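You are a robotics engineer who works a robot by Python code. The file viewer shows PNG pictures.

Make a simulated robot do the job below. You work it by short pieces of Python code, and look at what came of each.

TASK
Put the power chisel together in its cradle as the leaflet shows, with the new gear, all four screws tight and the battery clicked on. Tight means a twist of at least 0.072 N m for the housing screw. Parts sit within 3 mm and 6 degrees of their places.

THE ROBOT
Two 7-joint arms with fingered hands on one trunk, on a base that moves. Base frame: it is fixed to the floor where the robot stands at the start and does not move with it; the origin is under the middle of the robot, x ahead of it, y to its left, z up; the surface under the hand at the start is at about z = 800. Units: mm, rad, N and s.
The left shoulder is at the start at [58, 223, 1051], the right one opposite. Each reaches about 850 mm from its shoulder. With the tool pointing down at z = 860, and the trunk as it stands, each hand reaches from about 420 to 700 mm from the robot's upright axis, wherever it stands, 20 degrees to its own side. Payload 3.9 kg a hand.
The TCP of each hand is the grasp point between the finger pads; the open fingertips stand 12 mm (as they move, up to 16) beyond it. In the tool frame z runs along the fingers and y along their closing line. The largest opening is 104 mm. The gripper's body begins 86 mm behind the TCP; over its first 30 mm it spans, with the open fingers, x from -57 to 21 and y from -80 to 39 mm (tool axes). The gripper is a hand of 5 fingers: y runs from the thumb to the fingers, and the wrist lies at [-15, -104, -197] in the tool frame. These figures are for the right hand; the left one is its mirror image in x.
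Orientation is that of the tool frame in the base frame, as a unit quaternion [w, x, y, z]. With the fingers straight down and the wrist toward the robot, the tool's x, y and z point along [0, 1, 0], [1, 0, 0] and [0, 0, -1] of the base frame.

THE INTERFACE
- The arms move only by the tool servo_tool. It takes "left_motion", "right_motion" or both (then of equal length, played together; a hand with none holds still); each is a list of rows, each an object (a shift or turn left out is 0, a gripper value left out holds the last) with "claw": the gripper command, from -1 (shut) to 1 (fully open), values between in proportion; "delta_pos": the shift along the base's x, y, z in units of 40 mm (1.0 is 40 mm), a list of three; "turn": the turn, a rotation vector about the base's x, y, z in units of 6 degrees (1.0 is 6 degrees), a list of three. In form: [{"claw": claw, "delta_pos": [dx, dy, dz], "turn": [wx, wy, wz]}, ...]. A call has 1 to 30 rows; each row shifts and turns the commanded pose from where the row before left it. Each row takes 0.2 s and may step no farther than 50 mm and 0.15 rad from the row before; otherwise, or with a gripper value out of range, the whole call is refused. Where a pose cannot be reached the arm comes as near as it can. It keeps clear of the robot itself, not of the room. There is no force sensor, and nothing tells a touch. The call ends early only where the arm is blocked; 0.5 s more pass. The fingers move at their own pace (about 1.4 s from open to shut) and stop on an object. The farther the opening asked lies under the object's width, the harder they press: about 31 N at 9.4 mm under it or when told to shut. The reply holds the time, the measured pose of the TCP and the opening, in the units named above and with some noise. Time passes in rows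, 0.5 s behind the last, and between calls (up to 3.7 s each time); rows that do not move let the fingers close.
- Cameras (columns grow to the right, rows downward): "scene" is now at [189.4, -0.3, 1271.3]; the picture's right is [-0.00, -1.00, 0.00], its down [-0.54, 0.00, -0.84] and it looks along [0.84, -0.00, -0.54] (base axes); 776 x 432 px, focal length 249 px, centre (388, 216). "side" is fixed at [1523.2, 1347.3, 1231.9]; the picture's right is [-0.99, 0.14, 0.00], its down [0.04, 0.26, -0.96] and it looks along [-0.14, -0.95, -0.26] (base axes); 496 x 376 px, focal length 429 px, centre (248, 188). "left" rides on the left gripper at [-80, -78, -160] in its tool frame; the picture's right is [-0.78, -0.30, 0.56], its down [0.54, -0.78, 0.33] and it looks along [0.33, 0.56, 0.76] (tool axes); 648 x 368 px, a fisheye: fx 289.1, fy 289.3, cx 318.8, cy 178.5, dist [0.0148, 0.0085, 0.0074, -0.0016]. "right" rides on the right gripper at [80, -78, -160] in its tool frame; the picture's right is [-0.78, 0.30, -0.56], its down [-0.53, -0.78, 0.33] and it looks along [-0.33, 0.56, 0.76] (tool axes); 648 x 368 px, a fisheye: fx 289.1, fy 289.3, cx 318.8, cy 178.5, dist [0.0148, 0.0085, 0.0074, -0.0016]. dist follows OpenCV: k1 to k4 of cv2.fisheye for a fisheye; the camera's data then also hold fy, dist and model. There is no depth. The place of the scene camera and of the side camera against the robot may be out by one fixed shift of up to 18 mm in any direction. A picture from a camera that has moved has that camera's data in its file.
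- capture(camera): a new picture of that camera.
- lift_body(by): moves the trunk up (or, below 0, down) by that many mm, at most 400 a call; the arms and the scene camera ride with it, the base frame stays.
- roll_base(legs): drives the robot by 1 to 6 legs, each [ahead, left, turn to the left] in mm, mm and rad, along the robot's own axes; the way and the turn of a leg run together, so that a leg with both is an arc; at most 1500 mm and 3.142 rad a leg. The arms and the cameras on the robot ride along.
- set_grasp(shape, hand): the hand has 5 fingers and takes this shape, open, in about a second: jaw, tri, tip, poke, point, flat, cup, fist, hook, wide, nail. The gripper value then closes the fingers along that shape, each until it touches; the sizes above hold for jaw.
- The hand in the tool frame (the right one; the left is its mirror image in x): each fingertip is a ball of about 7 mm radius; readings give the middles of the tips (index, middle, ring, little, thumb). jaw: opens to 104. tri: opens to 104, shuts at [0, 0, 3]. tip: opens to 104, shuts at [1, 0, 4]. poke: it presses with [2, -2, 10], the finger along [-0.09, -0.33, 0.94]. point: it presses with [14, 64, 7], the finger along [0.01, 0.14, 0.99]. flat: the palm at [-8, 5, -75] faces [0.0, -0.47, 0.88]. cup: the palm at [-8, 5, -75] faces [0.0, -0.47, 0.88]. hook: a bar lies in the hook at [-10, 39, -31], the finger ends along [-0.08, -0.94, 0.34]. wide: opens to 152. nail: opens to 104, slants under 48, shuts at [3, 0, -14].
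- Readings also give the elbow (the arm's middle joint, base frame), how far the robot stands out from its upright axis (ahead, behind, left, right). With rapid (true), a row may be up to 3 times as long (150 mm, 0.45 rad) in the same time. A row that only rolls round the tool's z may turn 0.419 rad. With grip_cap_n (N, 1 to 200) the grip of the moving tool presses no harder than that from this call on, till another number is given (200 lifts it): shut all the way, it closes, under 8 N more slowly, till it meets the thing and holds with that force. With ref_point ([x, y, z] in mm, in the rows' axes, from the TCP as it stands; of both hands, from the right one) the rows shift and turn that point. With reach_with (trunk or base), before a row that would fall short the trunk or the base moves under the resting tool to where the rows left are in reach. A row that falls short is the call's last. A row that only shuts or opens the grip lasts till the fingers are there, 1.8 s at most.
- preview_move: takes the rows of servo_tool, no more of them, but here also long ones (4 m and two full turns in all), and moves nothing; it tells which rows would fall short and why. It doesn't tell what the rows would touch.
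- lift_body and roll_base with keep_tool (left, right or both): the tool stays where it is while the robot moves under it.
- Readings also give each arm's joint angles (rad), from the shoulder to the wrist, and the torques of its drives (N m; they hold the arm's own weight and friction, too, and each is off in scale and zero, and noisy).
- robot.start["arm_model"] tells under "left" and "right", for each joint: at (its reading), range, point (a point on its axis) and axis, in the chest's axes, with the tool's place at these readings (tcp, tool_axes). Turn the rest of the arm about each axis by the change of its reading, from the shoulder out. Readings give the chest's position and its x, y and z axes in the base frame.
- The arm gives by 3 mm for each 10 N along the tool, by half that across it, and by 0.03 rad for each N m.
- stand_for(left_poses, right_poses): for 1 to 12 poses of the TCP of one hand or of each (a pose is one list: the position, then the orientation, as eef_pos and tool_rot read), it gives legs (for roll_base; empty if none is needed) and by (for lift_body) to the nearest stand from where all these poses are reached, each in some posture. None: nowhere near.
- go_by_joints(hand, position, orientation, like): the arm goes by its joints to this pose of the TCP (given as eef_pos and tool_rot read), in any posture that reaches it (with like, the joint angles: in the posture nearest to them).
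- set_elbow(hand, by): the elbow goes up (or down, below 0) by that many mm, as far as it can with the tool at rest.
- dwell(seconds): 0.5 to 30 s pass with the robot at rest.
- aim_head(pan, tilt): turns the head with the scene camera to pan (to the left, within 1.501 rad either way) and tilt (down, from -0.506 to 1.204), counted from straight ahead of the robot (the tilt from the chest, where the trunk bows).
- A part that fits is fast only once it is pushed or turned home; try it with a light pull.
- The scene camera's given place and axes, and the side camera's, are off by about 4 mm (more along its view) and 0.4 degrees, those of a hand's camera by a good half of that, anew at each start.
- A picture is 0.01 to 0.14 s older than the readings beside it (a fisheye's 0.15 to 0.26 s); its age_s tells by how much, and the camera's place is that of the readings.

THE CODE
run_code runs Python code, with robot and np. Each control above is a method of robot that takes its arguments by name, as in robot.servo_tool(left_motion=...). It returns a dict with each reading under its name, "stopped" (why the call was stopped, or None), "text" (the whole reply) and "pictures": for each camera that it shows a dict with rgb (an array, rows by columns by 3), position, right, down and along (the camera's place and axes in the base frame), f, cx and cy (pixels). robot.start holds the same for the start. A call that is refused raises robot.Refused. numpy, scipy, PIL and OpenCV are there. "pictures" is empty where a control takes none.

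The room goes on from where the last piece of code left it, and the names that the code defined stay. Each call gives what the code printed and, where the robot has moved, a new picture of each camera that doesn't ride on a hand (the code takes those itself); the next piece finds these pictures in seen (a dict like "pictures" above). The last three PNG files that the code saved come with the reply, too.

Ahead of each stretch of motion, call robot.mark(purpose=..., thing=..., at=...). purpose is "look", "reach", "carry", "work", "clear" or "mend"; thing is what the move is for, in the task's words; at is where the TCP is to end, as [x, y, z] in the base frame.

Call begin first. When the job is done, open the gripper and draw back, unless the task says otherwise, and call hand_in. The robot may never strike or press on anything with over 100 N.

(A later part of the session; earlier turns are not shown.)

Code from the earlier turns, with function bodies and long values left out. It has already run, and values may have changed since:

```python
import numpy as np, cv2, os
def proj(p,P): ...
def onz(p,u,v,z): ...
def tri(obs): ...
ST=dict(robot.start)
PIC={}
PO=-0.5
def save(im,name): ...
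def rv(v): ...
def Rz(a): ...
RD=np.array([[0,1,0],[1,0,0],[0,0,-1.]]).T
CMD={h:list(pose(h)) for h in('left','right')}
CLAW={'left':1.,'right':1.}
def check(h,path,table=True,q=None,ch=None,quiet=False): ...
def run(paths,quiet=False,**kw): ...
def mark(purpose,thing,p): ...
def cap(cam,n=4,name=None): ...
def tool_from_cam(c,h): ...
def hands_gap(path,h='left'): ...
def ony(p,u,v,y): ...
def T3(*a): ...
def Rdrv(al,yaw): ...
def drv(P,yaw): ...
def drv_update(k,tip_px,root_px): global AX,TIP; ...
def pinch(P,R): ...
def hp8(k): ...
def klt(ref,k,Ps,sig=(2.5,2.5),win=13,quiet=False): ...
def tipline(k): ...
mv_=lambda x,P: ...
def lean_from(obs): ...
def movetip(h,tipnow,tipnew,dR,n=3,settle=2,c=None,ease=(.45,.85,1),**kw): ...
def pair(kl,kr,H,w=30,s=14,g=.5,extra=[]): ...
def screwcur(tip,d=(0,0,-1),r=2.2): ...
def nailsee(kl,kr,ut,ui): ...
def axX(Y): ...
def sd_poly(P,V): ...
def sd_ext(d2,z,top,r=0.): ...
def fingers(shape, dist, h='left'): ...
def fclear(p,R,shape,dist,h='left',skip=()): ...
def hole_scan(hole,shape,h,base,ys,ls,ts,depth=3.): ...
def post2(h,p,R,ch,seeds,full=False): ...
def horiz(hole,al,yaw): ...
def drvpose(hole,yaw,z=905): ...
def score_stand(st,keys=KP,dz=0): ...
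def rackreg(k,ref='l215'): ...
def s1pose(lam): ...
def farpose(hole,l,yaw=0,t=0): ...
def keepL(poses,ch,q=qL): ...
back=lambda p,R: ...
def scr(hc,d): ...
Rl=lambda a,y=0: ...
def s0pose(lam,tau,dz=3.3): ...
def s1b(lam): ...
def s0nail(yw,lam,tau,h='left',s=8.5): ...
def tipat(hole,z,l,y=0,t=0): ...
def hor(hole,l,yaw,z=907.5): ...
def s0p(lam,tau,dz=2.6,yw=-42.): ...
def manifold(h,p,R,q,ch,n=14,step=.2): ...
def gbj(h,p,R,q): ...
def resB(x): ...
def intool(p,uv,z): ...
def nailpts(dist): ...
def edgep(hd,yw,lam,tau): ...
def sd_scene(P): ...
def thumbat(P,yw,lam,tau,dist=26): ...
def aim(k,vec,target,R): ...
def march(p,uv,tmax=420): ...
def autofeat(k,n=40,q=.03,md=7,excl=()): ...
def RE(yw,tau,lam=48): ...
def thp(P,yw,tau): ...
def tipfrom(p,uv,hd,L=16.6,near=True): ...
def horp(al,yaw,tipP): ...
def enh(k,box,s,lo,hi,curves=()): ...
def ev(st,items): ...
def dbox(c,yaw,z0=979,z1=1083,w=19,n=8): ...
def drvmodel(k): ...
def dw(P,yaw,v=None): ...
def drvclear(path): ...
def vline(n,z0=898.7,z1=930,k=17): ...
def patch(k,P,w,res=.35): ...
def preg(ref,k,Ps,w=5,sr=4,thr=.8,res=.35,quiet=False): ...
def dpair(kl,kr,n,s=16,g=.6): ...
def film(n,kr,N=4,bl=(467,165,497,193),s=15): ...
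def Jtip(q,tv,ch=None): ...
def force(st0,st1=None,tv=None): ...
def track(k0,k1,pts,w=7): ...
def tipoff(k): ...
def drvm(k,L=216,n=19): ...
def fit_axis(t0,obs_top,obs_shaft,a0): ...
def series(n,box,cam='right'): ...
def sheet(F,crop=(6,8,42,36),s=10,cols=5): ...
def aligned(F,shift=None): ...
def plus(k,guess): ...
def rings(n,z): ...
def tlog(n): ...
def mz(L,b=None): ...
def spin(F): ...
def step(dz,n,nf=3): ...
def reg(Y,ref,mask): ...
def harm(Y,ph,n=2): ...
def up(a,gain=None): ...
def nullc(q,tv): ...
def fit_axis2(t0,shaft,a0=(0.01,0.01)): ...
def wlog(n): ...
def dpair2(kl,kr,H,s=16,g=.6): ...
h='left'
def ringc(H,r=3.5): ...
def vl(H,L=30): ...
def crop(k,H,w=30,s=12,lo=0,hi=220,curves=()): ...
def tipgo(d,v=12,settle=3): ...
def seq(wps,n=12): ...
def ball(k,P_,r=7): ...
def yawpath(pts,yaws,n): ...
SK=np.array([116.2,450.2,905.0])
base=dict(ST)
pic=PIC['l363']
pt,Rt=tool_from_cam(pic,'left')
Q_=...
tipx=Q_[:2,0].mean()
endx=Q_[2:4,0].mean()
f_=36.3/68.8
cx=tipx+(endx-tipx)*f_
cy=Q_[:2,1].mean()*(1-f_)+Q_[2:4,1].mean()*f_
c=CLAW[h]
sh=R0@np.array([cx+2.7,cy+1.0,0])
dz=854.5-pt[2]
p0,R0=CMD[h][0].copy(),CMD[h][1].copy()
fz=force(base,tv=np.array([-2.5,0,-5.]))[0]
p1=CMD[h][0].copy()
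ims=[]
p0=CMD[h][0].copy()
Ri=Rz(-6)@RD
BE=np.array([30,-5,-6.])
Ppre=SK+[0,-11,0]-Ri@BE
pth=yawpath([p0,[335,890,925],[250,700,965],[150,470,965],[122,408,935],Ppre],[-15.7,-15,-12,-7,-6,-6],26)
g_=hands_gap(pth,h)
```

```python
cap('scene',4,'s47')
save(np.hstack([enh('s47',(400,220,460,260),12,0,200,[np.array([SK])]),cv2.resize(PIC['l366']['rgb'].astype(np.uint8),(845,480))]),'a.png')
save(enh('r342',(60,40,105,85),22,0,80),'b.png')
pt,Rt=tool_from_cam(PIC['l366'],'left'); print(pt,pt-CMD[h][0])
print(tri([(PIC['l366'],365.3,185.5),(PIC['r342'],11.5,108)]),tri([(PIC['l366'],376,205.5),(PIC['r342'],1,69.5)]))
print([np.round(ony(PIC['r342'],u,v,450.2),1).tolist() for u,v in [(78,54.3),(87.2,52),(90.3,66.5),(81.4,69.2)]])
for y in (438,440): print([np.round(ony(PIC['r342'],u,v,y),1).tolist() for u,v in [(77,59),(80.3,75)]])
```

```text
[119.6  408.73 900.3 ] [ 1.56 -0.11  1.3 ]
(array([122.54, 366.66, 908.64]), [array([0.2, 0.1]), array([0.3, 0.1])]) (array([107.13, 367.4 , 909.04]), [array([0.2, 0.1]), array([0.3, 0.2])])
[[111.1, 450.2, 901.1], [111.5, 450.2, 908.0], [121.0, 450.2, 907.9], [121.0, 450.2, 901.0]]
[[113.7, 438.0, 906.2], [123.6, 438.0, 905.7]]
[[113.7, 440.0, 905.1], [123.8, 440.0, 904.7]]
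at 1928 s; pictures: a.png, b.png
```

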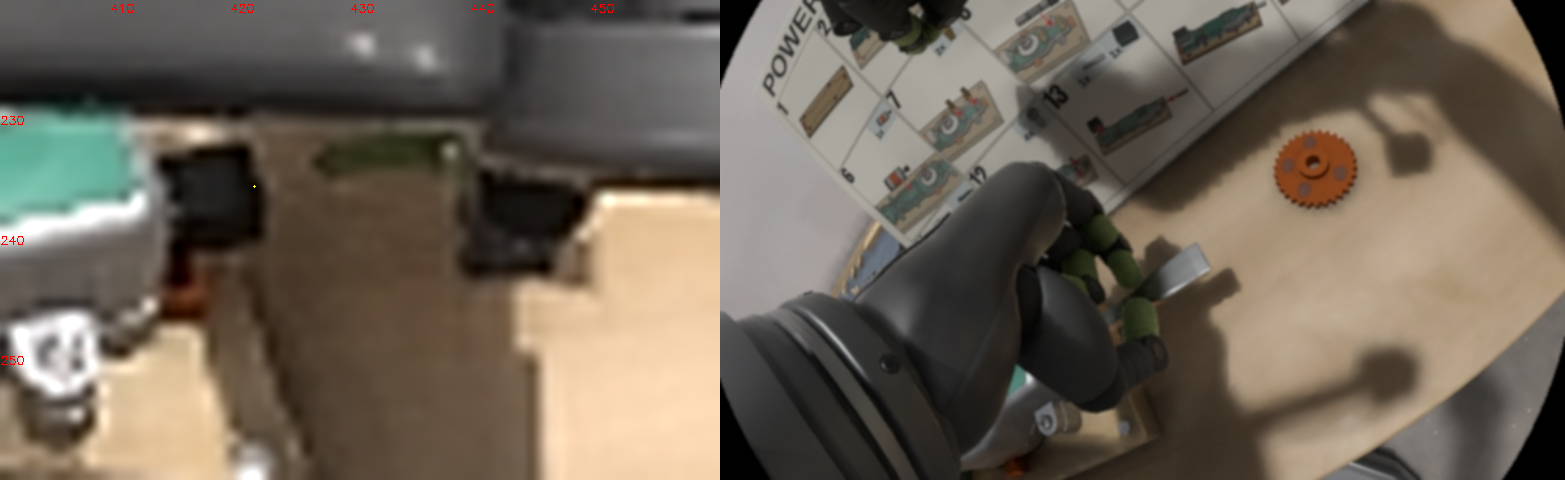

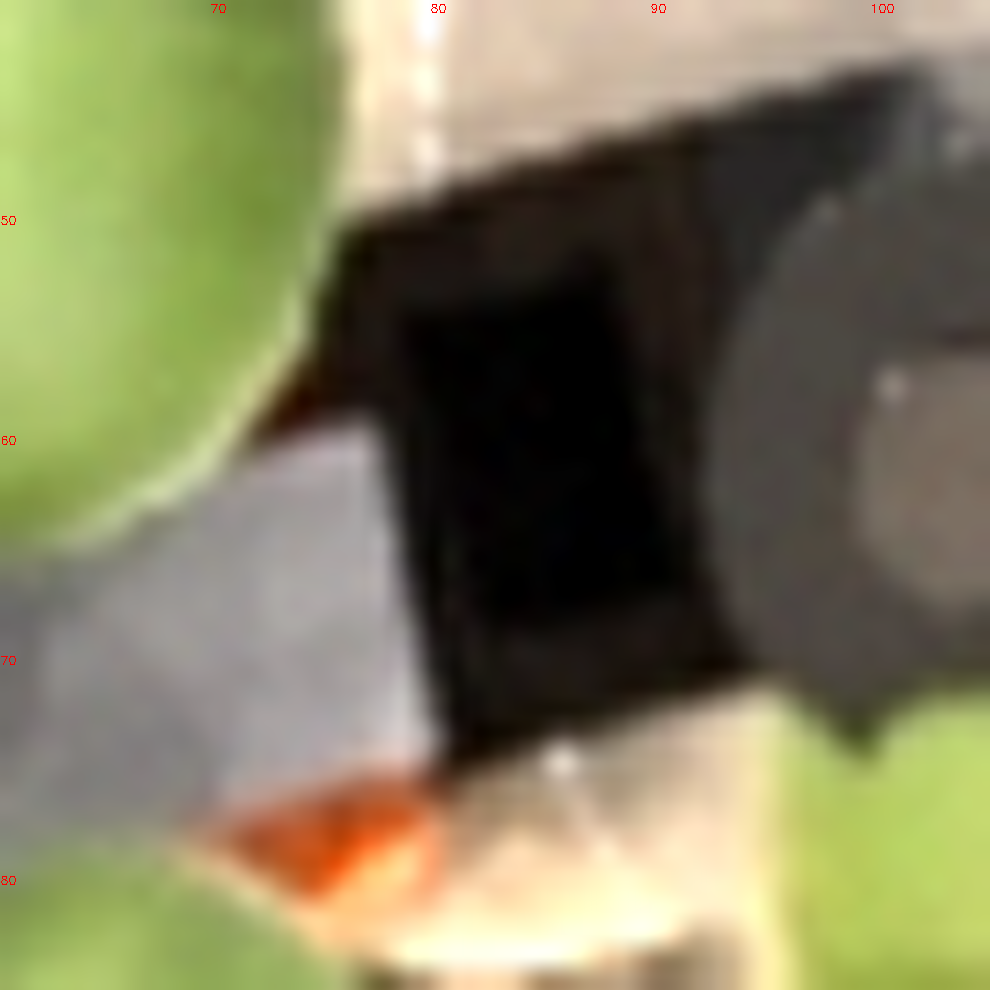

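```python
def bmove(d,rot=None,E=None,n=3,settle=2):
    p0,R0=CMD[h][0].copy(),CMD[h][1].copy()
    E=p0+R0@np.array([30,-3.5,-6.]) if E is None else E
    rot=np.zeros(3) if rot is None else np.radians(rot)
    rows=[]
    for t in np.arange(1,n+1)/n:
        Rr_=rv(rot*t); rows.append((E+np.array(d)*t+Rr_@(p0-E),Rr_@R0,CLAW[h]))
    run({h:rows+[rows[-1]]*settle})
bmove([-2.5,5,0.8],[3.7,-1.7,3.2],n=4)
cap('left',2,'l367'); cap('right',4,'r343'); cap('scene',4,'s48')
save(np.hstack([enh('l367',(280,170,390,265),7,20,200),cv2.resize(enh('s48',(405,222,445,252),20,0,130),(887,665))]),'a.png')
save(np.hstack([enh('r343',(0,35,105,115),9,0,200),enh('r343',(62,42,102,82),18,0,90)]),'b.png')
```

```text
left at [116.63 415.5  897.6 ] rot [ 3.65 -1.37 -2.72] err [-0.79  1.14 -0.3 ] [-0.13, 0.13, 0.08] open 6.8 q [  65.   13.  -82.   99.   28. -109.  100.] elbow [ 102.  712. 1076.] t 1930.8
at 1937 s; pictures: scene, side, a.png, b.png
```

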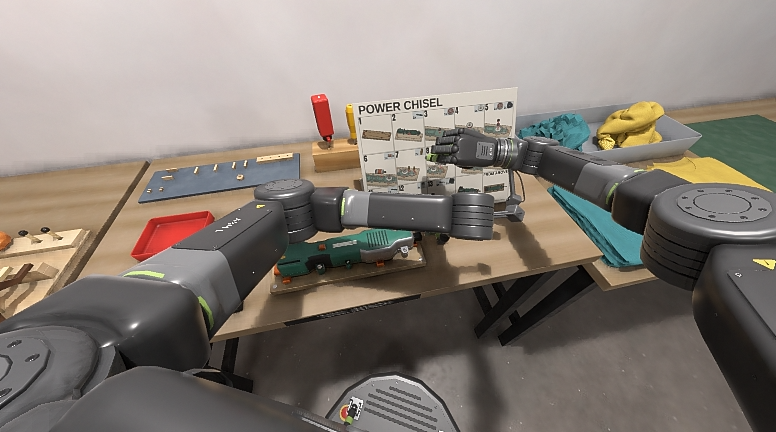

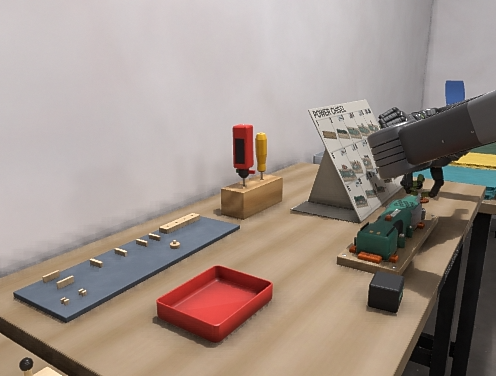

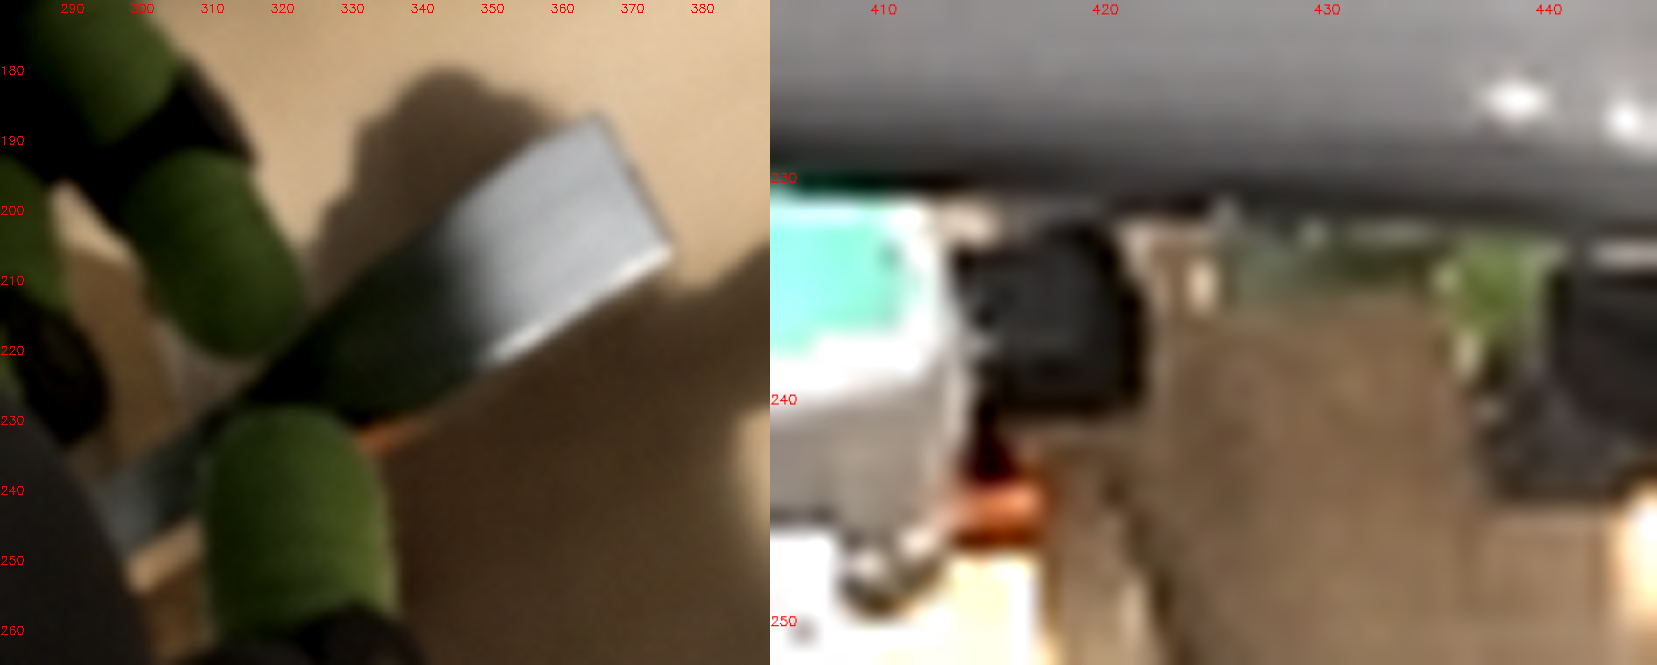

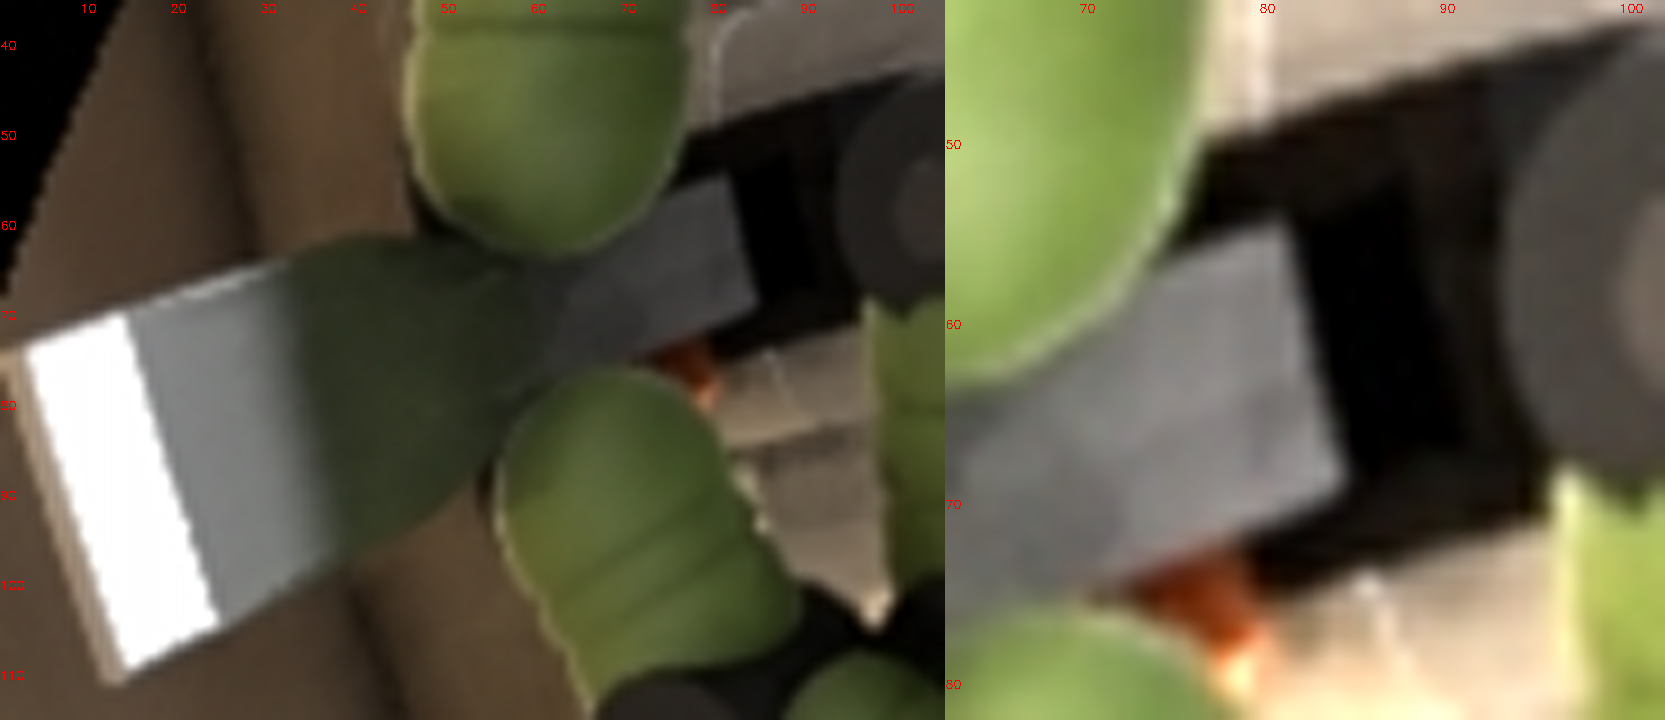

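```python
k='r343'
print([np.round(ony(PIC[k],u,v,450.2),2).tolist() for u,v in [(87.7,51.5),(91,66.3)]])
for y in (442,444): print([np.round(ony(PIC[k],u,v,y),2).tolist() for u,v in [(81.1,53.8),(84.8,69.0)]])
print(tri([(PIC['l367'],365.3,185.7),(PIC[k],14,109.7)]),tri([(PIC['l367'],376.2,205.5),(PIC[k],2.7,73.7)]))
print(proj(PIC['s48'],np.array([[108.2,450.2,911.6],[108.2,450.2,898.4],[124,450.2,911.6],[111.5,444,907],[121,444,907],[111.5,442,907]])))
# edge profiles across the tang end and the mouth
im=PIC[k]['rgb'].astype(np.float32).mean(2)
def prof(a,b,n=60):
    t=np.linspace(0,1,n); uv=np.array(a)[None]*(1-t[:,None])+np.array(b)[None]*t[:,None]
    return cv2.remap(im,(uv[:,0]-PO).astype(np.float32)[None],(uv[:,1]-PO).astype(np.float32)[None],cv2.INTER_CUBIC)[0]
print(PO)
for nm,Y_,z_ in (('tang',441,907.2),('mouth',450.2,906)):
    Xs=np.arange(106,126.1,0.5); uv=proj(PIC[k],np.c_[Xs,np.full_like(Xs,Y_),np.full_like(Xs,z_)])
    v=cv2.remap(im,(uv[:,0]-PO).astype(np.float32)[None],(uv[:,1]-PO).astype(np.float32)[None],cv2.INTER_CUBIC)[0]
    print(nm,dict(zip(Xs.tolist(),np.round(v).astype(int).tolist())))
```

```text
[[111.26, 450.2, 908.47], [121.0, 450.2, 908.41]]
[[111.46, 442.0, 907.69], [121.12, 442.0, 907.77]]
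[[111.45, 444.0, 906.66], [121.22, 444.0, 906.73]]
(array([123.67, 371.43, 904.96]), [array([-0.6, -0.3]), array([-0.8, -0.4])]) (array([108.26, 371.17, 905.38]), [array([-0.8, -0.4]), array([-1.1, -0.6])])
[[422.4  236.87]
 [421.83 240.05]
 [420.48 231.63]
 [424.28 236.45]
 [423.12 233.32]
 [425.08 236.31]]
-0.5
tang {106.0: 74, 106.5: 72, 107.0: 67, 107.5: 45, 108.0: 17, 108.5: 6, 109.0: 6, 109.5: 6, 110.0: 5, 110.5: 10, 111.0: 23, 111.5: 33, 112.0: 35, 112.5: 33, 113.0: 32, 113.5: 31, 114.0: 35, 114.5: 33, 115.0: 32, 115.5: 32, 116.0: 27, 116.5: 29, 117.0: 29, 117.5: 30, 118.0: 32, 118.5: 32, 119.0: 36, 119.5: 40, 120.0: 31, 120.5: 12, 121.0: 5, 121.5: 5, 122.0: 5, 122.5: 7, 123.0: 23, 123.5: 58, 124.0: 70, 124.5: 64, 125.0: 68, 125.5: 71, 126.0: 73}
mouth {106.0: 59, 106.5: 62, 107.0: 44, 107.5: 16, 108.0: 6, 108.5: 6, 109.0: 6, 109.5: 6, 110.0: 7, 110.5: 6, 111.0: 2, 111.5: 0, 112.0: 0, 112.5: 0, 113.0: 0, 113.5: 0, 114.0: 0, 114.5: 0, 115.0: 0, 115.5: 0, 116.0: 0, 116.5: 0, 117.0: 1, 117.5: 1, 118.0: 0, 118.5: 0, 119.0: 0, 119.5: 0, 120.0: 1, 120.5: 5, 121.0: 7, 121.5: 8, 122.0: 8, 122.5: 9, 123.0: 8, 123.5: 19, 124.0: 37, 124.5: 50, 125.0: 52, 125.5: 54, 126.0: 59}
at 1937 s; pictures: none, as the robot has not moved
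```

```python
def samp(k,Ps):
    im=PIC[k]['rgb'].astype(np.float32).mean(2); uv=proj(PIC[k],Ps)
    return cv2.remap(im,(uv[:,0]+PO).astype(np.float32)[None],(uv[:,1]+PO).astype(np.float32)[None],cv2.INTER_CUBIC)[0]
def cross(xs,v,th,up):
    for i in range(len(v)-1):
        if (up and v[i]<th<=v[i+1]) or ((not up) and v[i]>=th>v[i+1]): return xs[i]+(xs[i+1]-xs[i])*(th-v[i])/(v[i+1]-v[i])
    return np.nan
def tangm(k,zt=908.2):
    Ys=np.arange(436,458,0.2)
    v=np.mean([samp(k,np.c_[np.full_like(Ys,x),Ys,np.full_like(Ys,zt)]) for x in (113.5,115,116,117,118.5)],0)
    Ya=cross(Ys,v,np.median(v[:15])*0.45,False)
    Xs=np.arange(109,123.6,0.1)
    w=np.mean([samp(k,np.c_[Xs,np.full_like(Xs,Ya-d),np.full_like(Xs,zt)]) for d in (1.5,2.2,3)],0)
    th=(np.median(w[50:90])+6)/2
    x0=cross(Xs,w,th,True); x1=cross(Xs[::-1],w[::-1],th,True) if w[-1]<th else cross(Xs[70:],w[70:],th,False)
    m=np.mean([samp(k,np.c_[Xs,np.full_like(Xs,450.2),np.full_like(Xs,z)]) for z in (907.2,907.6)],0)
    Xb=np.arange(103,112,0.1); b=np.mean([samp(k,np.c_[Xb,np.full_like(Xb,450.2),np.full_like(Xb,z)]) for z in (903,905,907)],0)
    xb=cross(Xb,b,(b[:15].mean()+6)/2,False)
    print(k,'end Ya %.2f  X %.2f..%.2f mid %.2f | block -X edge %.2f -> rel %.2f'%(Ya,x0,x1,(x0+x1)/2,xb,(x0+x1)/2-xb-8.3))
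    return Ya,(x0+x1)/2-xb-8.3
tangm('r342'); tangm('r343')
bmove([0,5,0.7],n=3)
cap('right',4,'r344'); cap('scene',3,'s49'); tangm('r344')
save(np.hstack([enh('r344',(62,42,102,82),18,0,90),cv2.resize(enh('s49',(405,222,445,252),20,0,130),(960,720))]),'b.png')
```

```text
r342 end Ya 438.22  X 109.85..119.57 mid 114.71 | block -X edge 107.97 -> rel -1.56
r343 end Ya 440.60  X 111.70..121.13 mid 116.41 | block -X edge 108.02 -> rel 0.10
left at [117.38 419.15 898.4 ] rot [ 3.65 -1.37 -2.72] err [-0.04 -0.22 -0.2 ] [-0.13, 0.13, 0.08] open 6.8 q [  65.   14.  -82.  100.   28. -109.  100.] elbow [ 101.  715. 1075.] t 1939.6
r344 end Ya 446.37  X 111.74..121.29 mid 116.51 | block -X edge 108.32 -> rel -0.11
at 1944 s; pictures: scene, side, b.png
```

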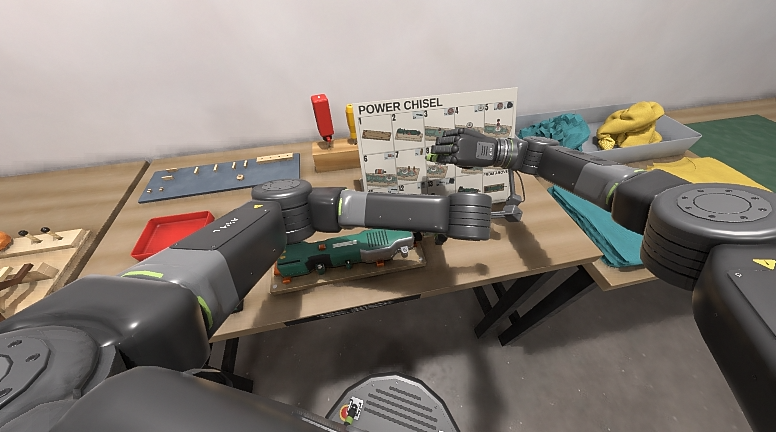

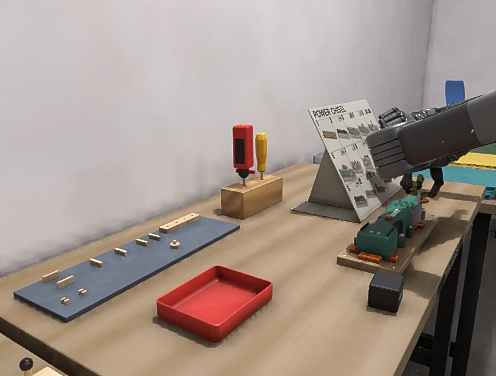

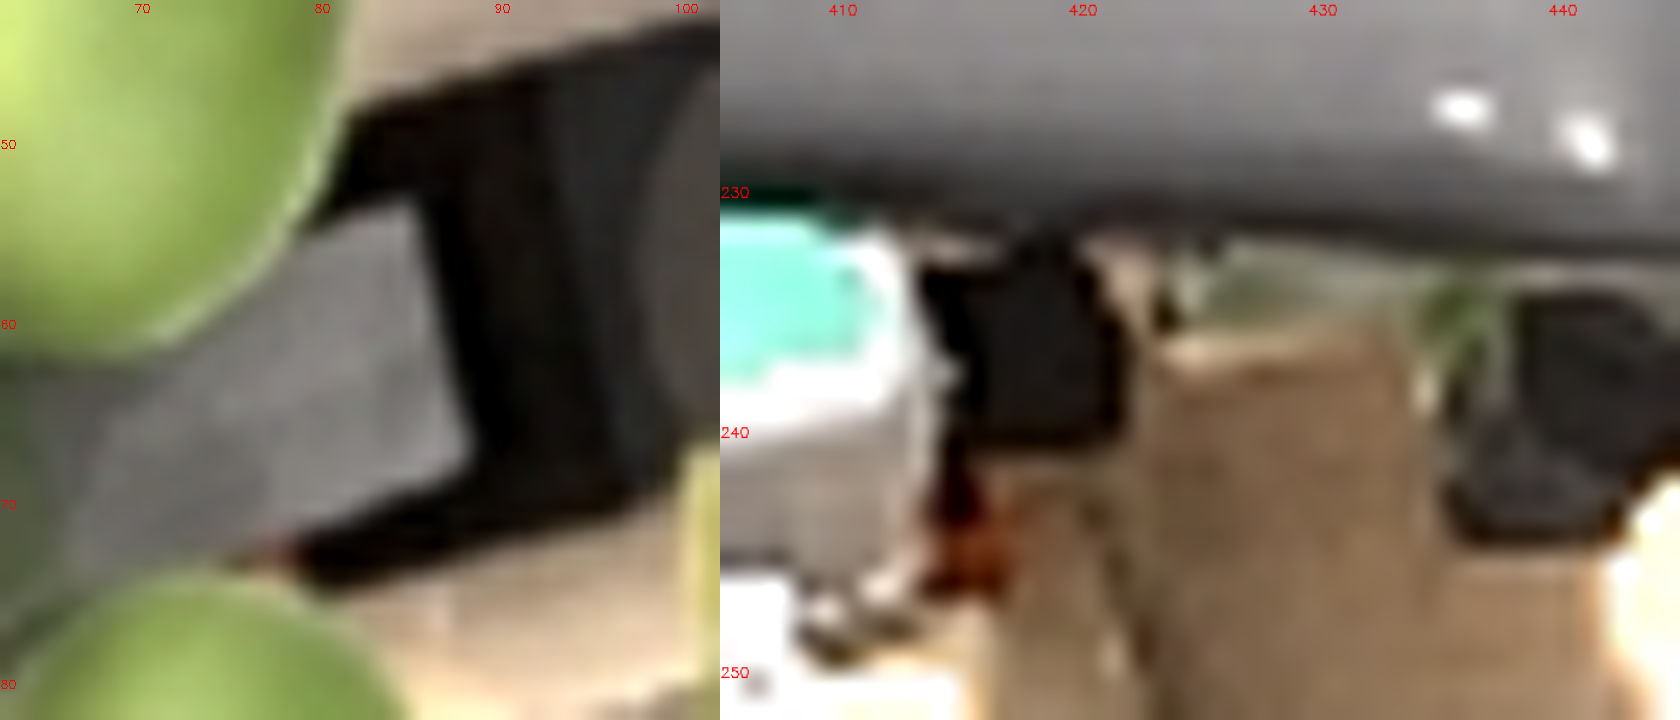

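```python
mark('work','chisel blade: push its tang into the socket',CMD[h][0]+[0,18,0])
bmove([0,2.3,0.15],n=1,settle=1)
cap('right',2,'r345'); tangm('r345')
bmove([0,2.2,0],n=2,settle=1)
cap('right',3,'r346'); tangm('r346'); cap('left',1,'l368')
save(np.hstack([enh('r345',(62,42,102,82),18,0,90),enh('r346',(62,42,102,82),18,0,90)]),'b.png')
save(np.hstack([enh('l367',(280,170,390,265),7,20,200),enh('l368',(280,170,390,265),7,20,200)]),'a.png')
```

```text
left at [116.27 419.63 898.1 ] rot [ 3.65 -1.37 -2.72] err [-1.14 -2.04 -0.65] [-0.13, 0.13, 0.08] open 6.8 q [  65.   14.  -82.  100.   28. -109.  100.] elbow [ 101.  717. 1073.] t 1944.9
r345 end Ya 447.70  X 111.09..120.57 mid 115.83 | block -X edge 108.43 -> rel -0.90
left at [116.84 423.77 899.5 ] rot [ 3.65 -1.37 -2.72] err [-0.58 -0.09  0.75] [-0.13, 0.13, 0.08] open 5.4 q [  65.   15.  -82.  101.   28. -109.  100.] elbow [  97.  720. 1075.] t 1947.4
r346 end Ya 452.18  X 111.41..120.89 mid 116.15 | block -X edge 108.98 -> rel -1.13
at 1950 s; pictures: scene, side, b.png, a.png
```

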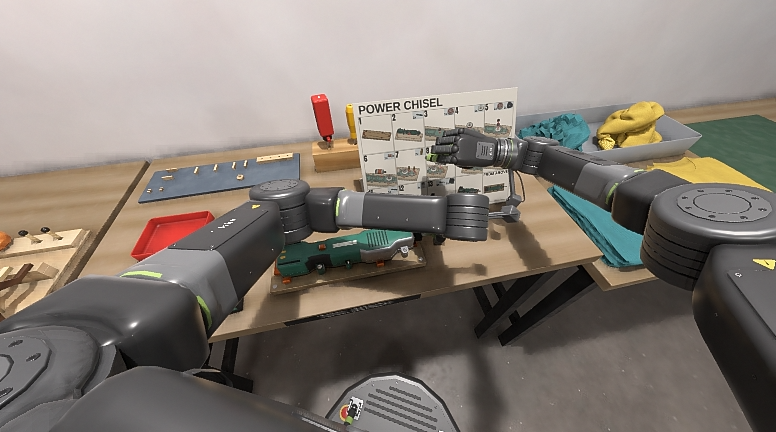

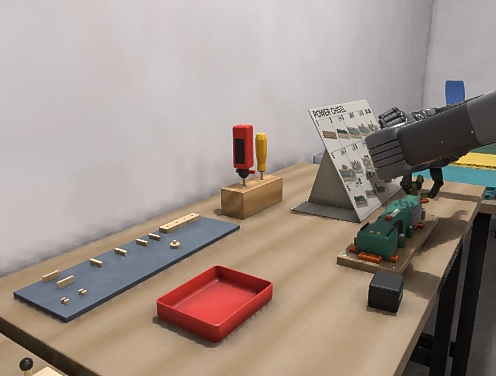

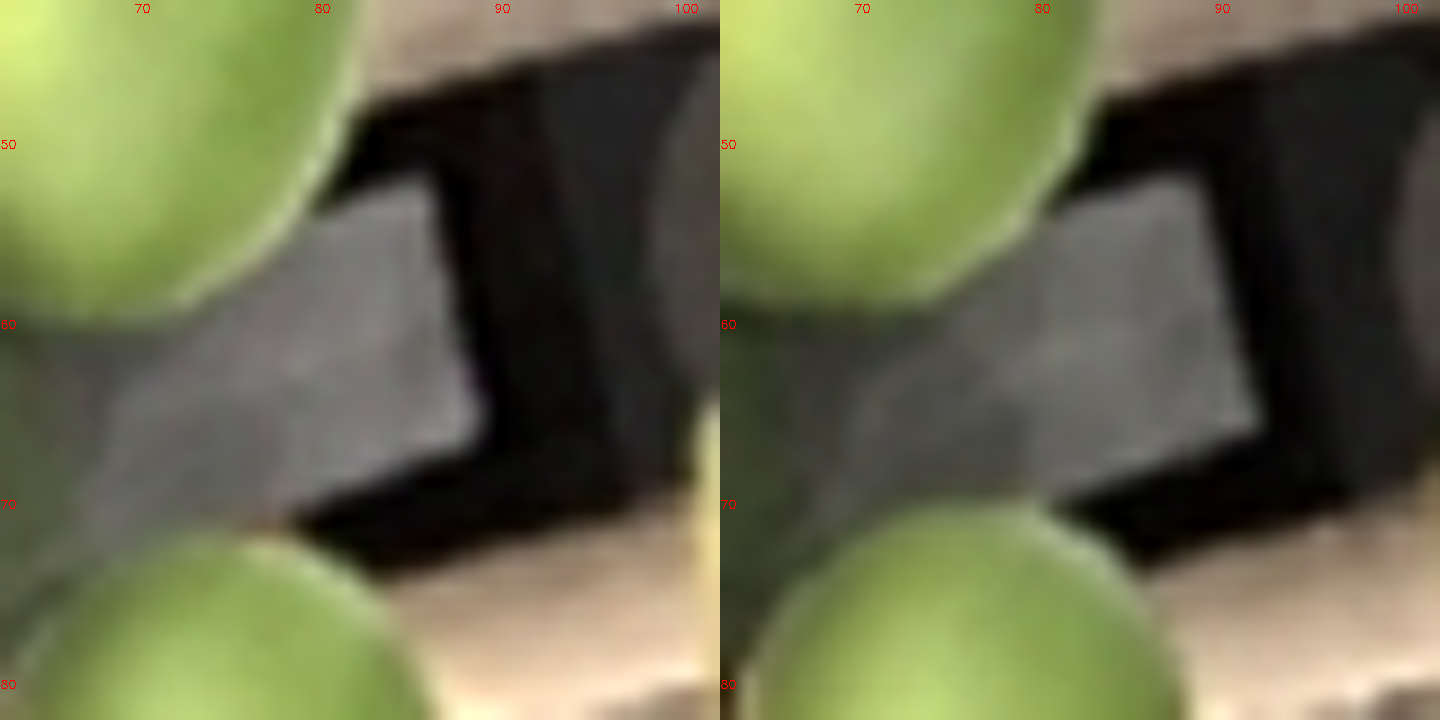

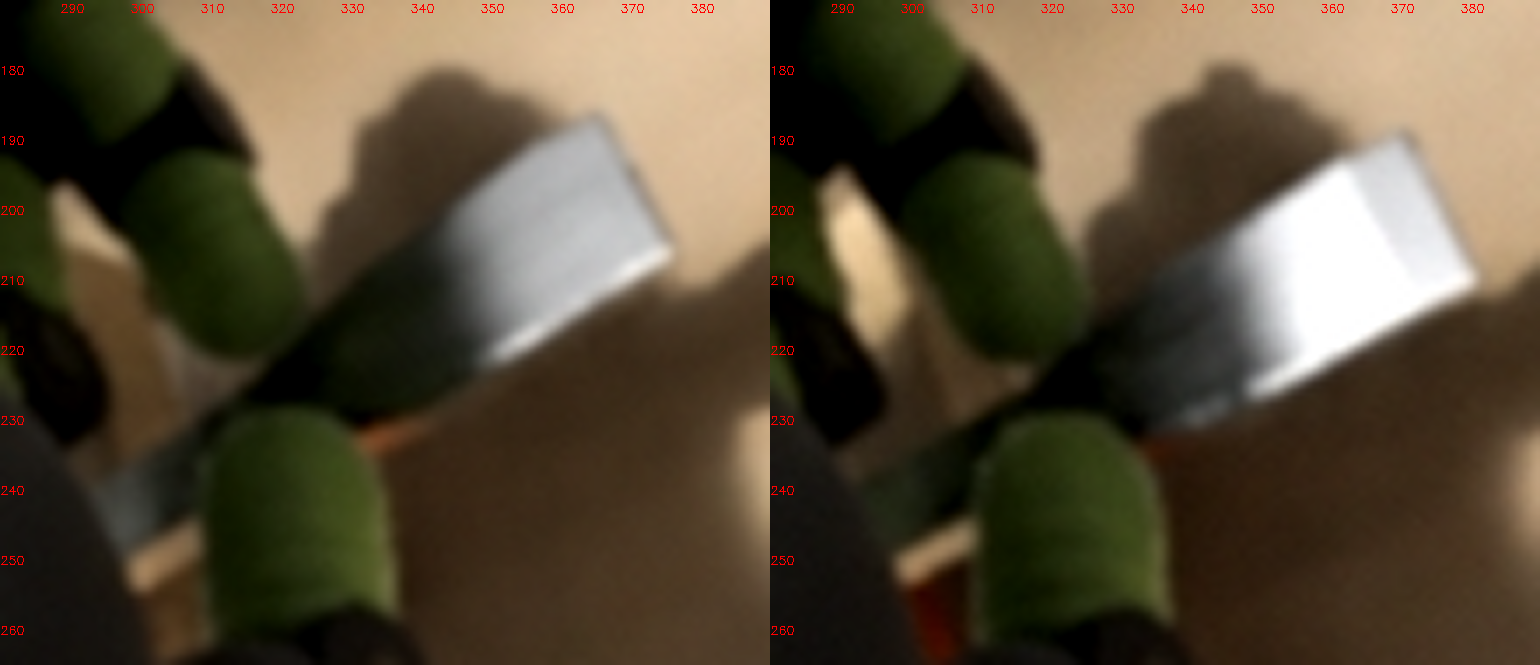

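```python
def fixcam(k,ref='r343'):
    a=cv2.GaussianBlur(PIC[ref]['rgb'].astype(np.float32).mean(2),(0,0),0.8); b=cv2.GaussianBlur(PIC[k]['rgb'].astype(np.float32).mean(2),(0,0),0.8)
    a=np.log(a+10); b=np.log(b+10); a-=cv2.GaussianBlur(a,(0,0),4); b-=cv2.GaussianBlur(b,(0,0),4)
    y0,y1,x0,x1=6,44,86,125
    M_=np.array([[1,0,x0],[0,1,y0]],np.float32)
    try:
        cc,M_=cv2.findTransformECC(a[y0:y1,x0:x1].copy(),b,M_,cv2.MOTION_TRANSLATION,(3,100,1e-5),None,1)
    except Exception as e: cc=0
    du,dv=M_[0,2]-x0,M_[1,2]-y0
    rgb=PIC[k]['rgb']; d=dict(PIC[ref]); d['rgb']=cv2.warpAffine(rgb.astype(np.float32),np.array([[1,0,du],[0,1,dv]],np.float32),(rgb.shape[1],rgb.shape[0]),flags=cv2.INTER_CUBIC|cv2.WARP_INVERSE_MAP)
    PIC[k+'f']=d; print(k,'shift %.2f %.2f cc %.2f'%(du,dv,cc),end='  '); return k+'f'
for k in ('r342','r343','r344','r345','r346'): tangm(fixcam(k))
save(np.hstack([enh('r343f',(0,35,105,115),8,0,200),enh('r346f',(0,35,105,115),8,0,200)]),'b.png')
```

```text
r342 shift 0.40 0.35 cc 0.81  r342f end Ya 438.21  X 109.57..121.54 mid 115.56 | block -X edge 107.69 -> rel -0.43
r343 shift 0.00 0.00 cc 1.00  r343f end Ya 440.60  X 111.70..121.13 mid 116.41 | block -X edge 108.02 -> rel 0.10
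r344 shift 0.61 0.27 cc 0.87  r344f end Ya 445.62  X 111.45..120.95 mid 116.20 | block -X edge 108.06 -> rel -0.16
r345 shift 0.42 -0.00 cc 0.89  r345f end Ya 447.16  X 110.97..120.42 mid 115.70 | block -X edge 108.34 -> rel -0.94
r346 shift 0.51 0.23 cc 0.80  r346f end Ya 451.55  X 111.16..120.64 mid 115.90 | block -X edge 108.33 -> rel -0.72
at 1950 s; pictures: b.png
```

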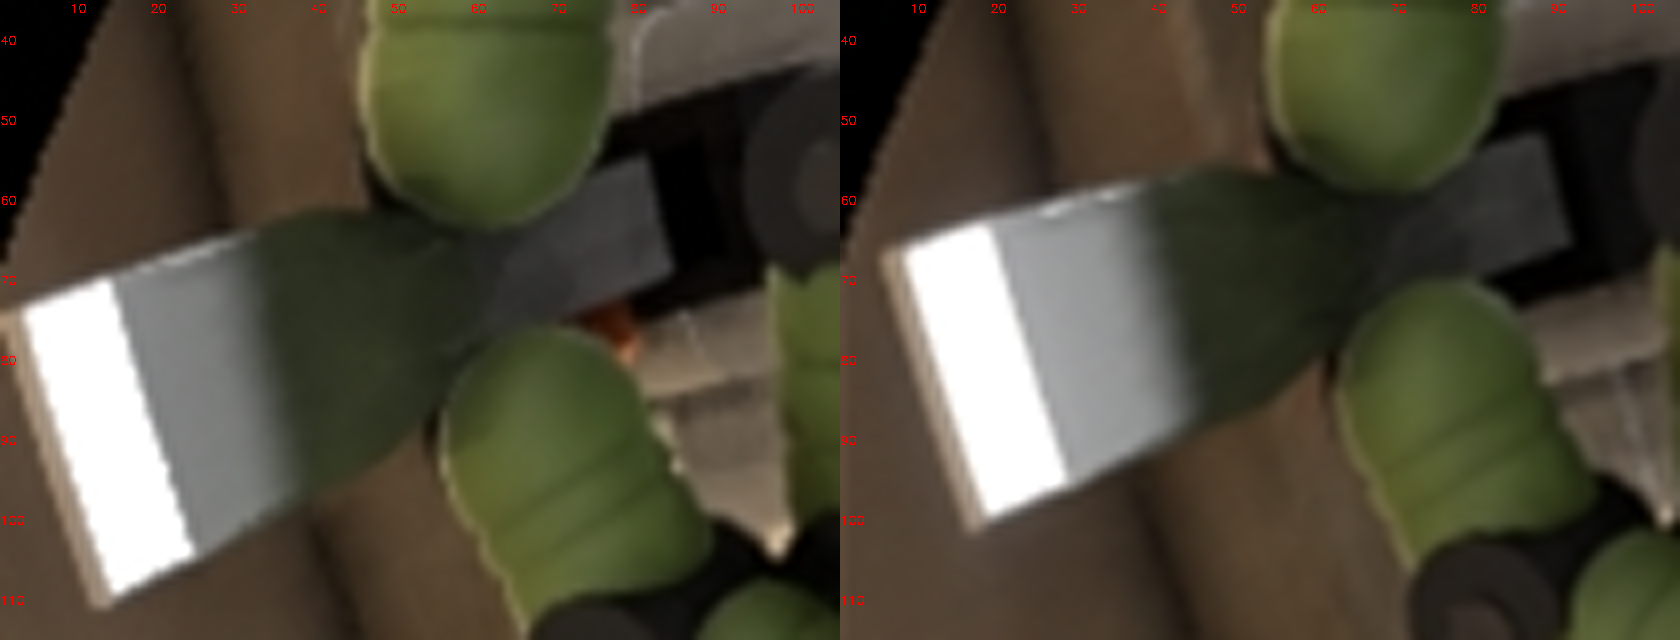

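```python
A1=[tri([(PIC['l367'],365.3,185.7),(PIC['r343f'],14,109.7)])[0],tri([(PIC['l367'],376.2,205.5),(PIC['r343f'],2.7,73.7)])[0]]
A2=[tri([(PIC['l368'],370.4,188.3),(PIC['r346f'],18.7,100.5)]),tri([(PIC['l368'],380.8,209.8),(PIC['r346f'],7.9,66.2)])]
print(A1,A2)
for k in ('l366','l367','l368'): print(k,tool_from_cam(PIC[k],'left')[0])
print(CMD[h][0])
# wide end from the right camera alone, given the blade's length
for L_ in (68.5,70):
    print(L_,[np.round(ony(PIC['r346f'],u,v,450.2-L_),1).tolist() for u,v in [(7.9,66.2),(18.7,100.5)]])
print([np.round(ony(PIC['r346f'],u,v,450.2),2).tolist() for u,v in [(87.9,51.3),(91.6,65.7)]])
```

```text
[array([123.67, 371.43, 904.96]), array([108.26, 371.17, 905.38])] [(array([121.49, 380.13, 901.85]), [array([-0.6, -0.3]), array([-0.8, -0.4])]), (array([105.85, 380.94, 901.1 ]), [array([-0.6, -0.3]), array([-0.8, -0.5])])]
l366 [119.6  408.73 900.3 ]
l367 [118.87 413.68 898.39]
l368 [118.03 423.4  898.89]
[117.42 423.86 898.75]
68.5 [[106.1, 381.7, 900.8], [121.9, 381.7, 900.9]]
70 [[106.2, 380.2, 902.1], [121.8, 380.2, 902.1]]
[[111.17, 450.2, 908.64], [120.73, 450.2, 908.94]]
at 1950 s; pictures: none, as the robot has not moved
```

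```python
def look(n):
    cap('right',3,'r%d'%n); cap('left',1,'l%d'%(n+22))
    k=fixcam('r%d'%n); tangm(k)
    a=enh(k,(0,35,105,115),8,0,200); b=enh(k,(66,42,102,78),18,0,90,[np.array([[111.4,450.2,908.45],[121.2,450.2,908.45]])])[:640]
    save(np.hstack([a,b]),'b.png')
    save(enh('l%d'%(n+22),(280,170,390,265),7,20,200),'a.png')
bmove([0.8,-0.9,-0.8],n=2,settle=1)
look(347)
```

```text
left at [116.5 422.8 897.8] rot [ 3.65 -1.37 -2.72] err [-1.71 -0.16 -0.15] [-0.13, 0.13, 0.08] open 5.1 q [  65.   15.  -82.  101.   28. -109.  100.] elbow [ 103.  718. 1076.] t 1952.8
r347 shift 0.56 0.12 cc 0.87  r347f end Ya 448.53  X 110.62..119.99 mid 115.31 | block -X edge 107.92 -> rel -0.92
at 1955 s; pictures: scene, side, b.png, a.png
```

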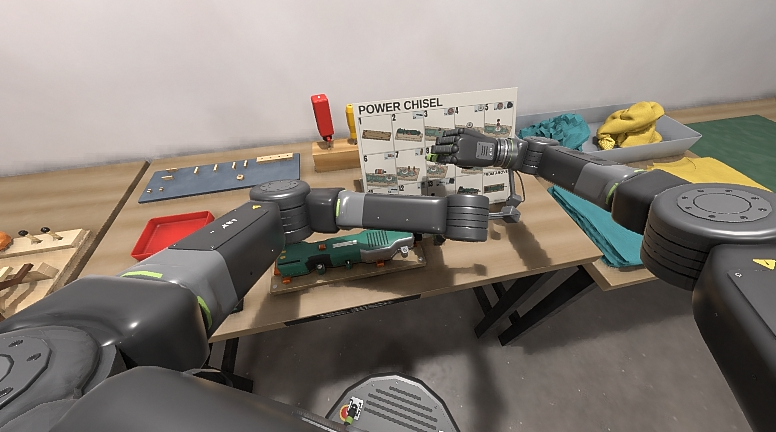

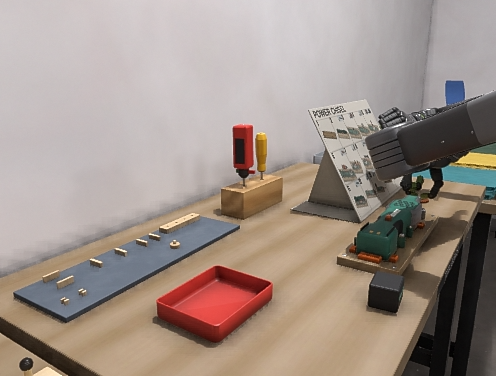

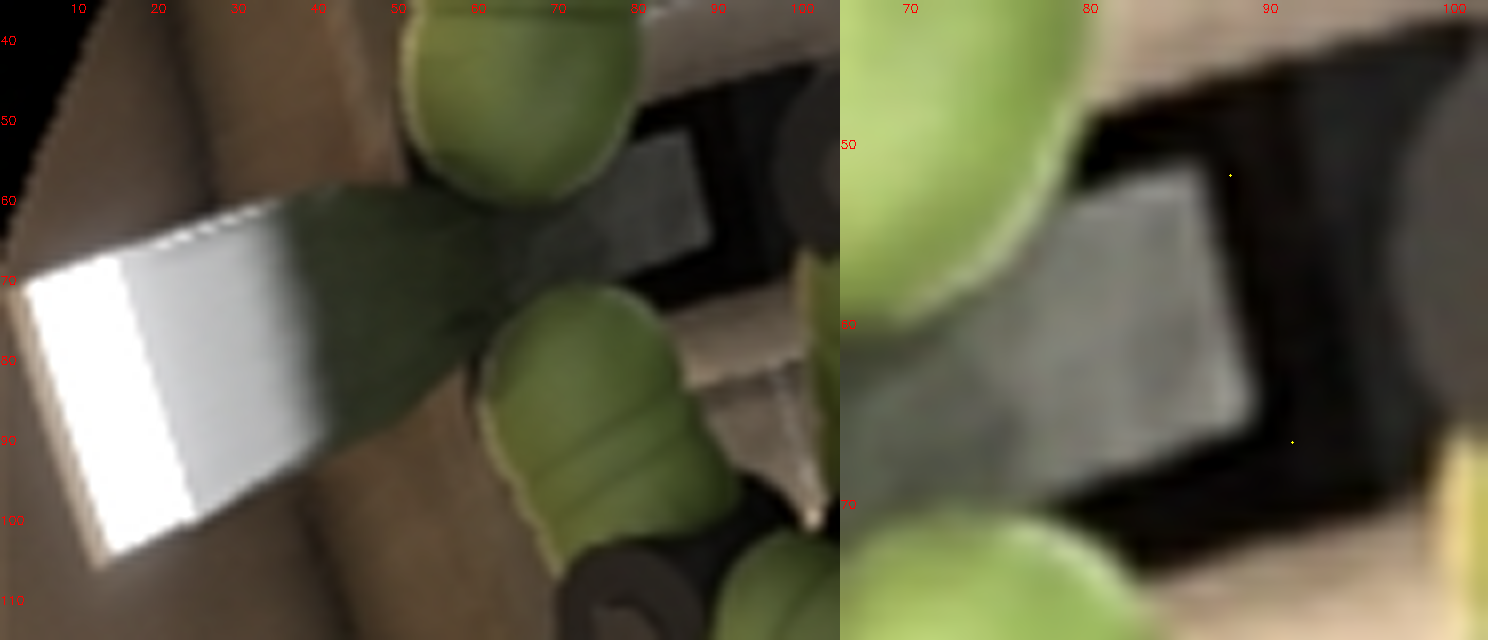

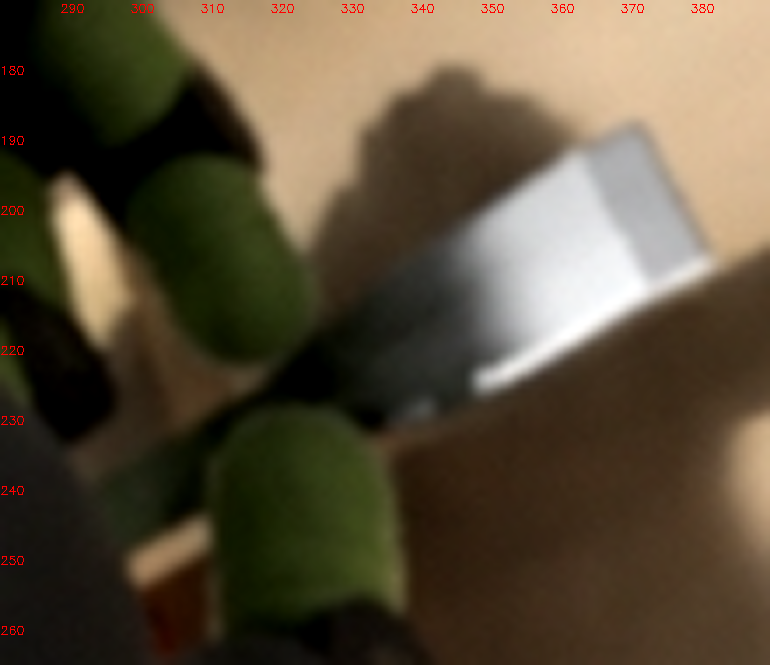

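```python
bmove([1.0,0,0.3],[-2.5,0,0],n=2,settle=2)
look(348)
```

```text
left at [118.77 422.83 898.6 ] rot [ 1.4  -1.37 -2.72] err [-0.45  0.18 -0.96] [0.12, 0.19, 0.05] open 5.0 q [  64.   16.  -81.  102.   27. -108.  100.] elbow [ 100.  727. 1073.] t 1958.2
r348 shift 0.57 0.22 cc 0.62  r348f end Ya 450.15  X 112.69..122.30 mid 117.50 | block -X edge 110.79 -> rel -1.60
at 1961 s; pictures: scene, side, b.png, a.png
```

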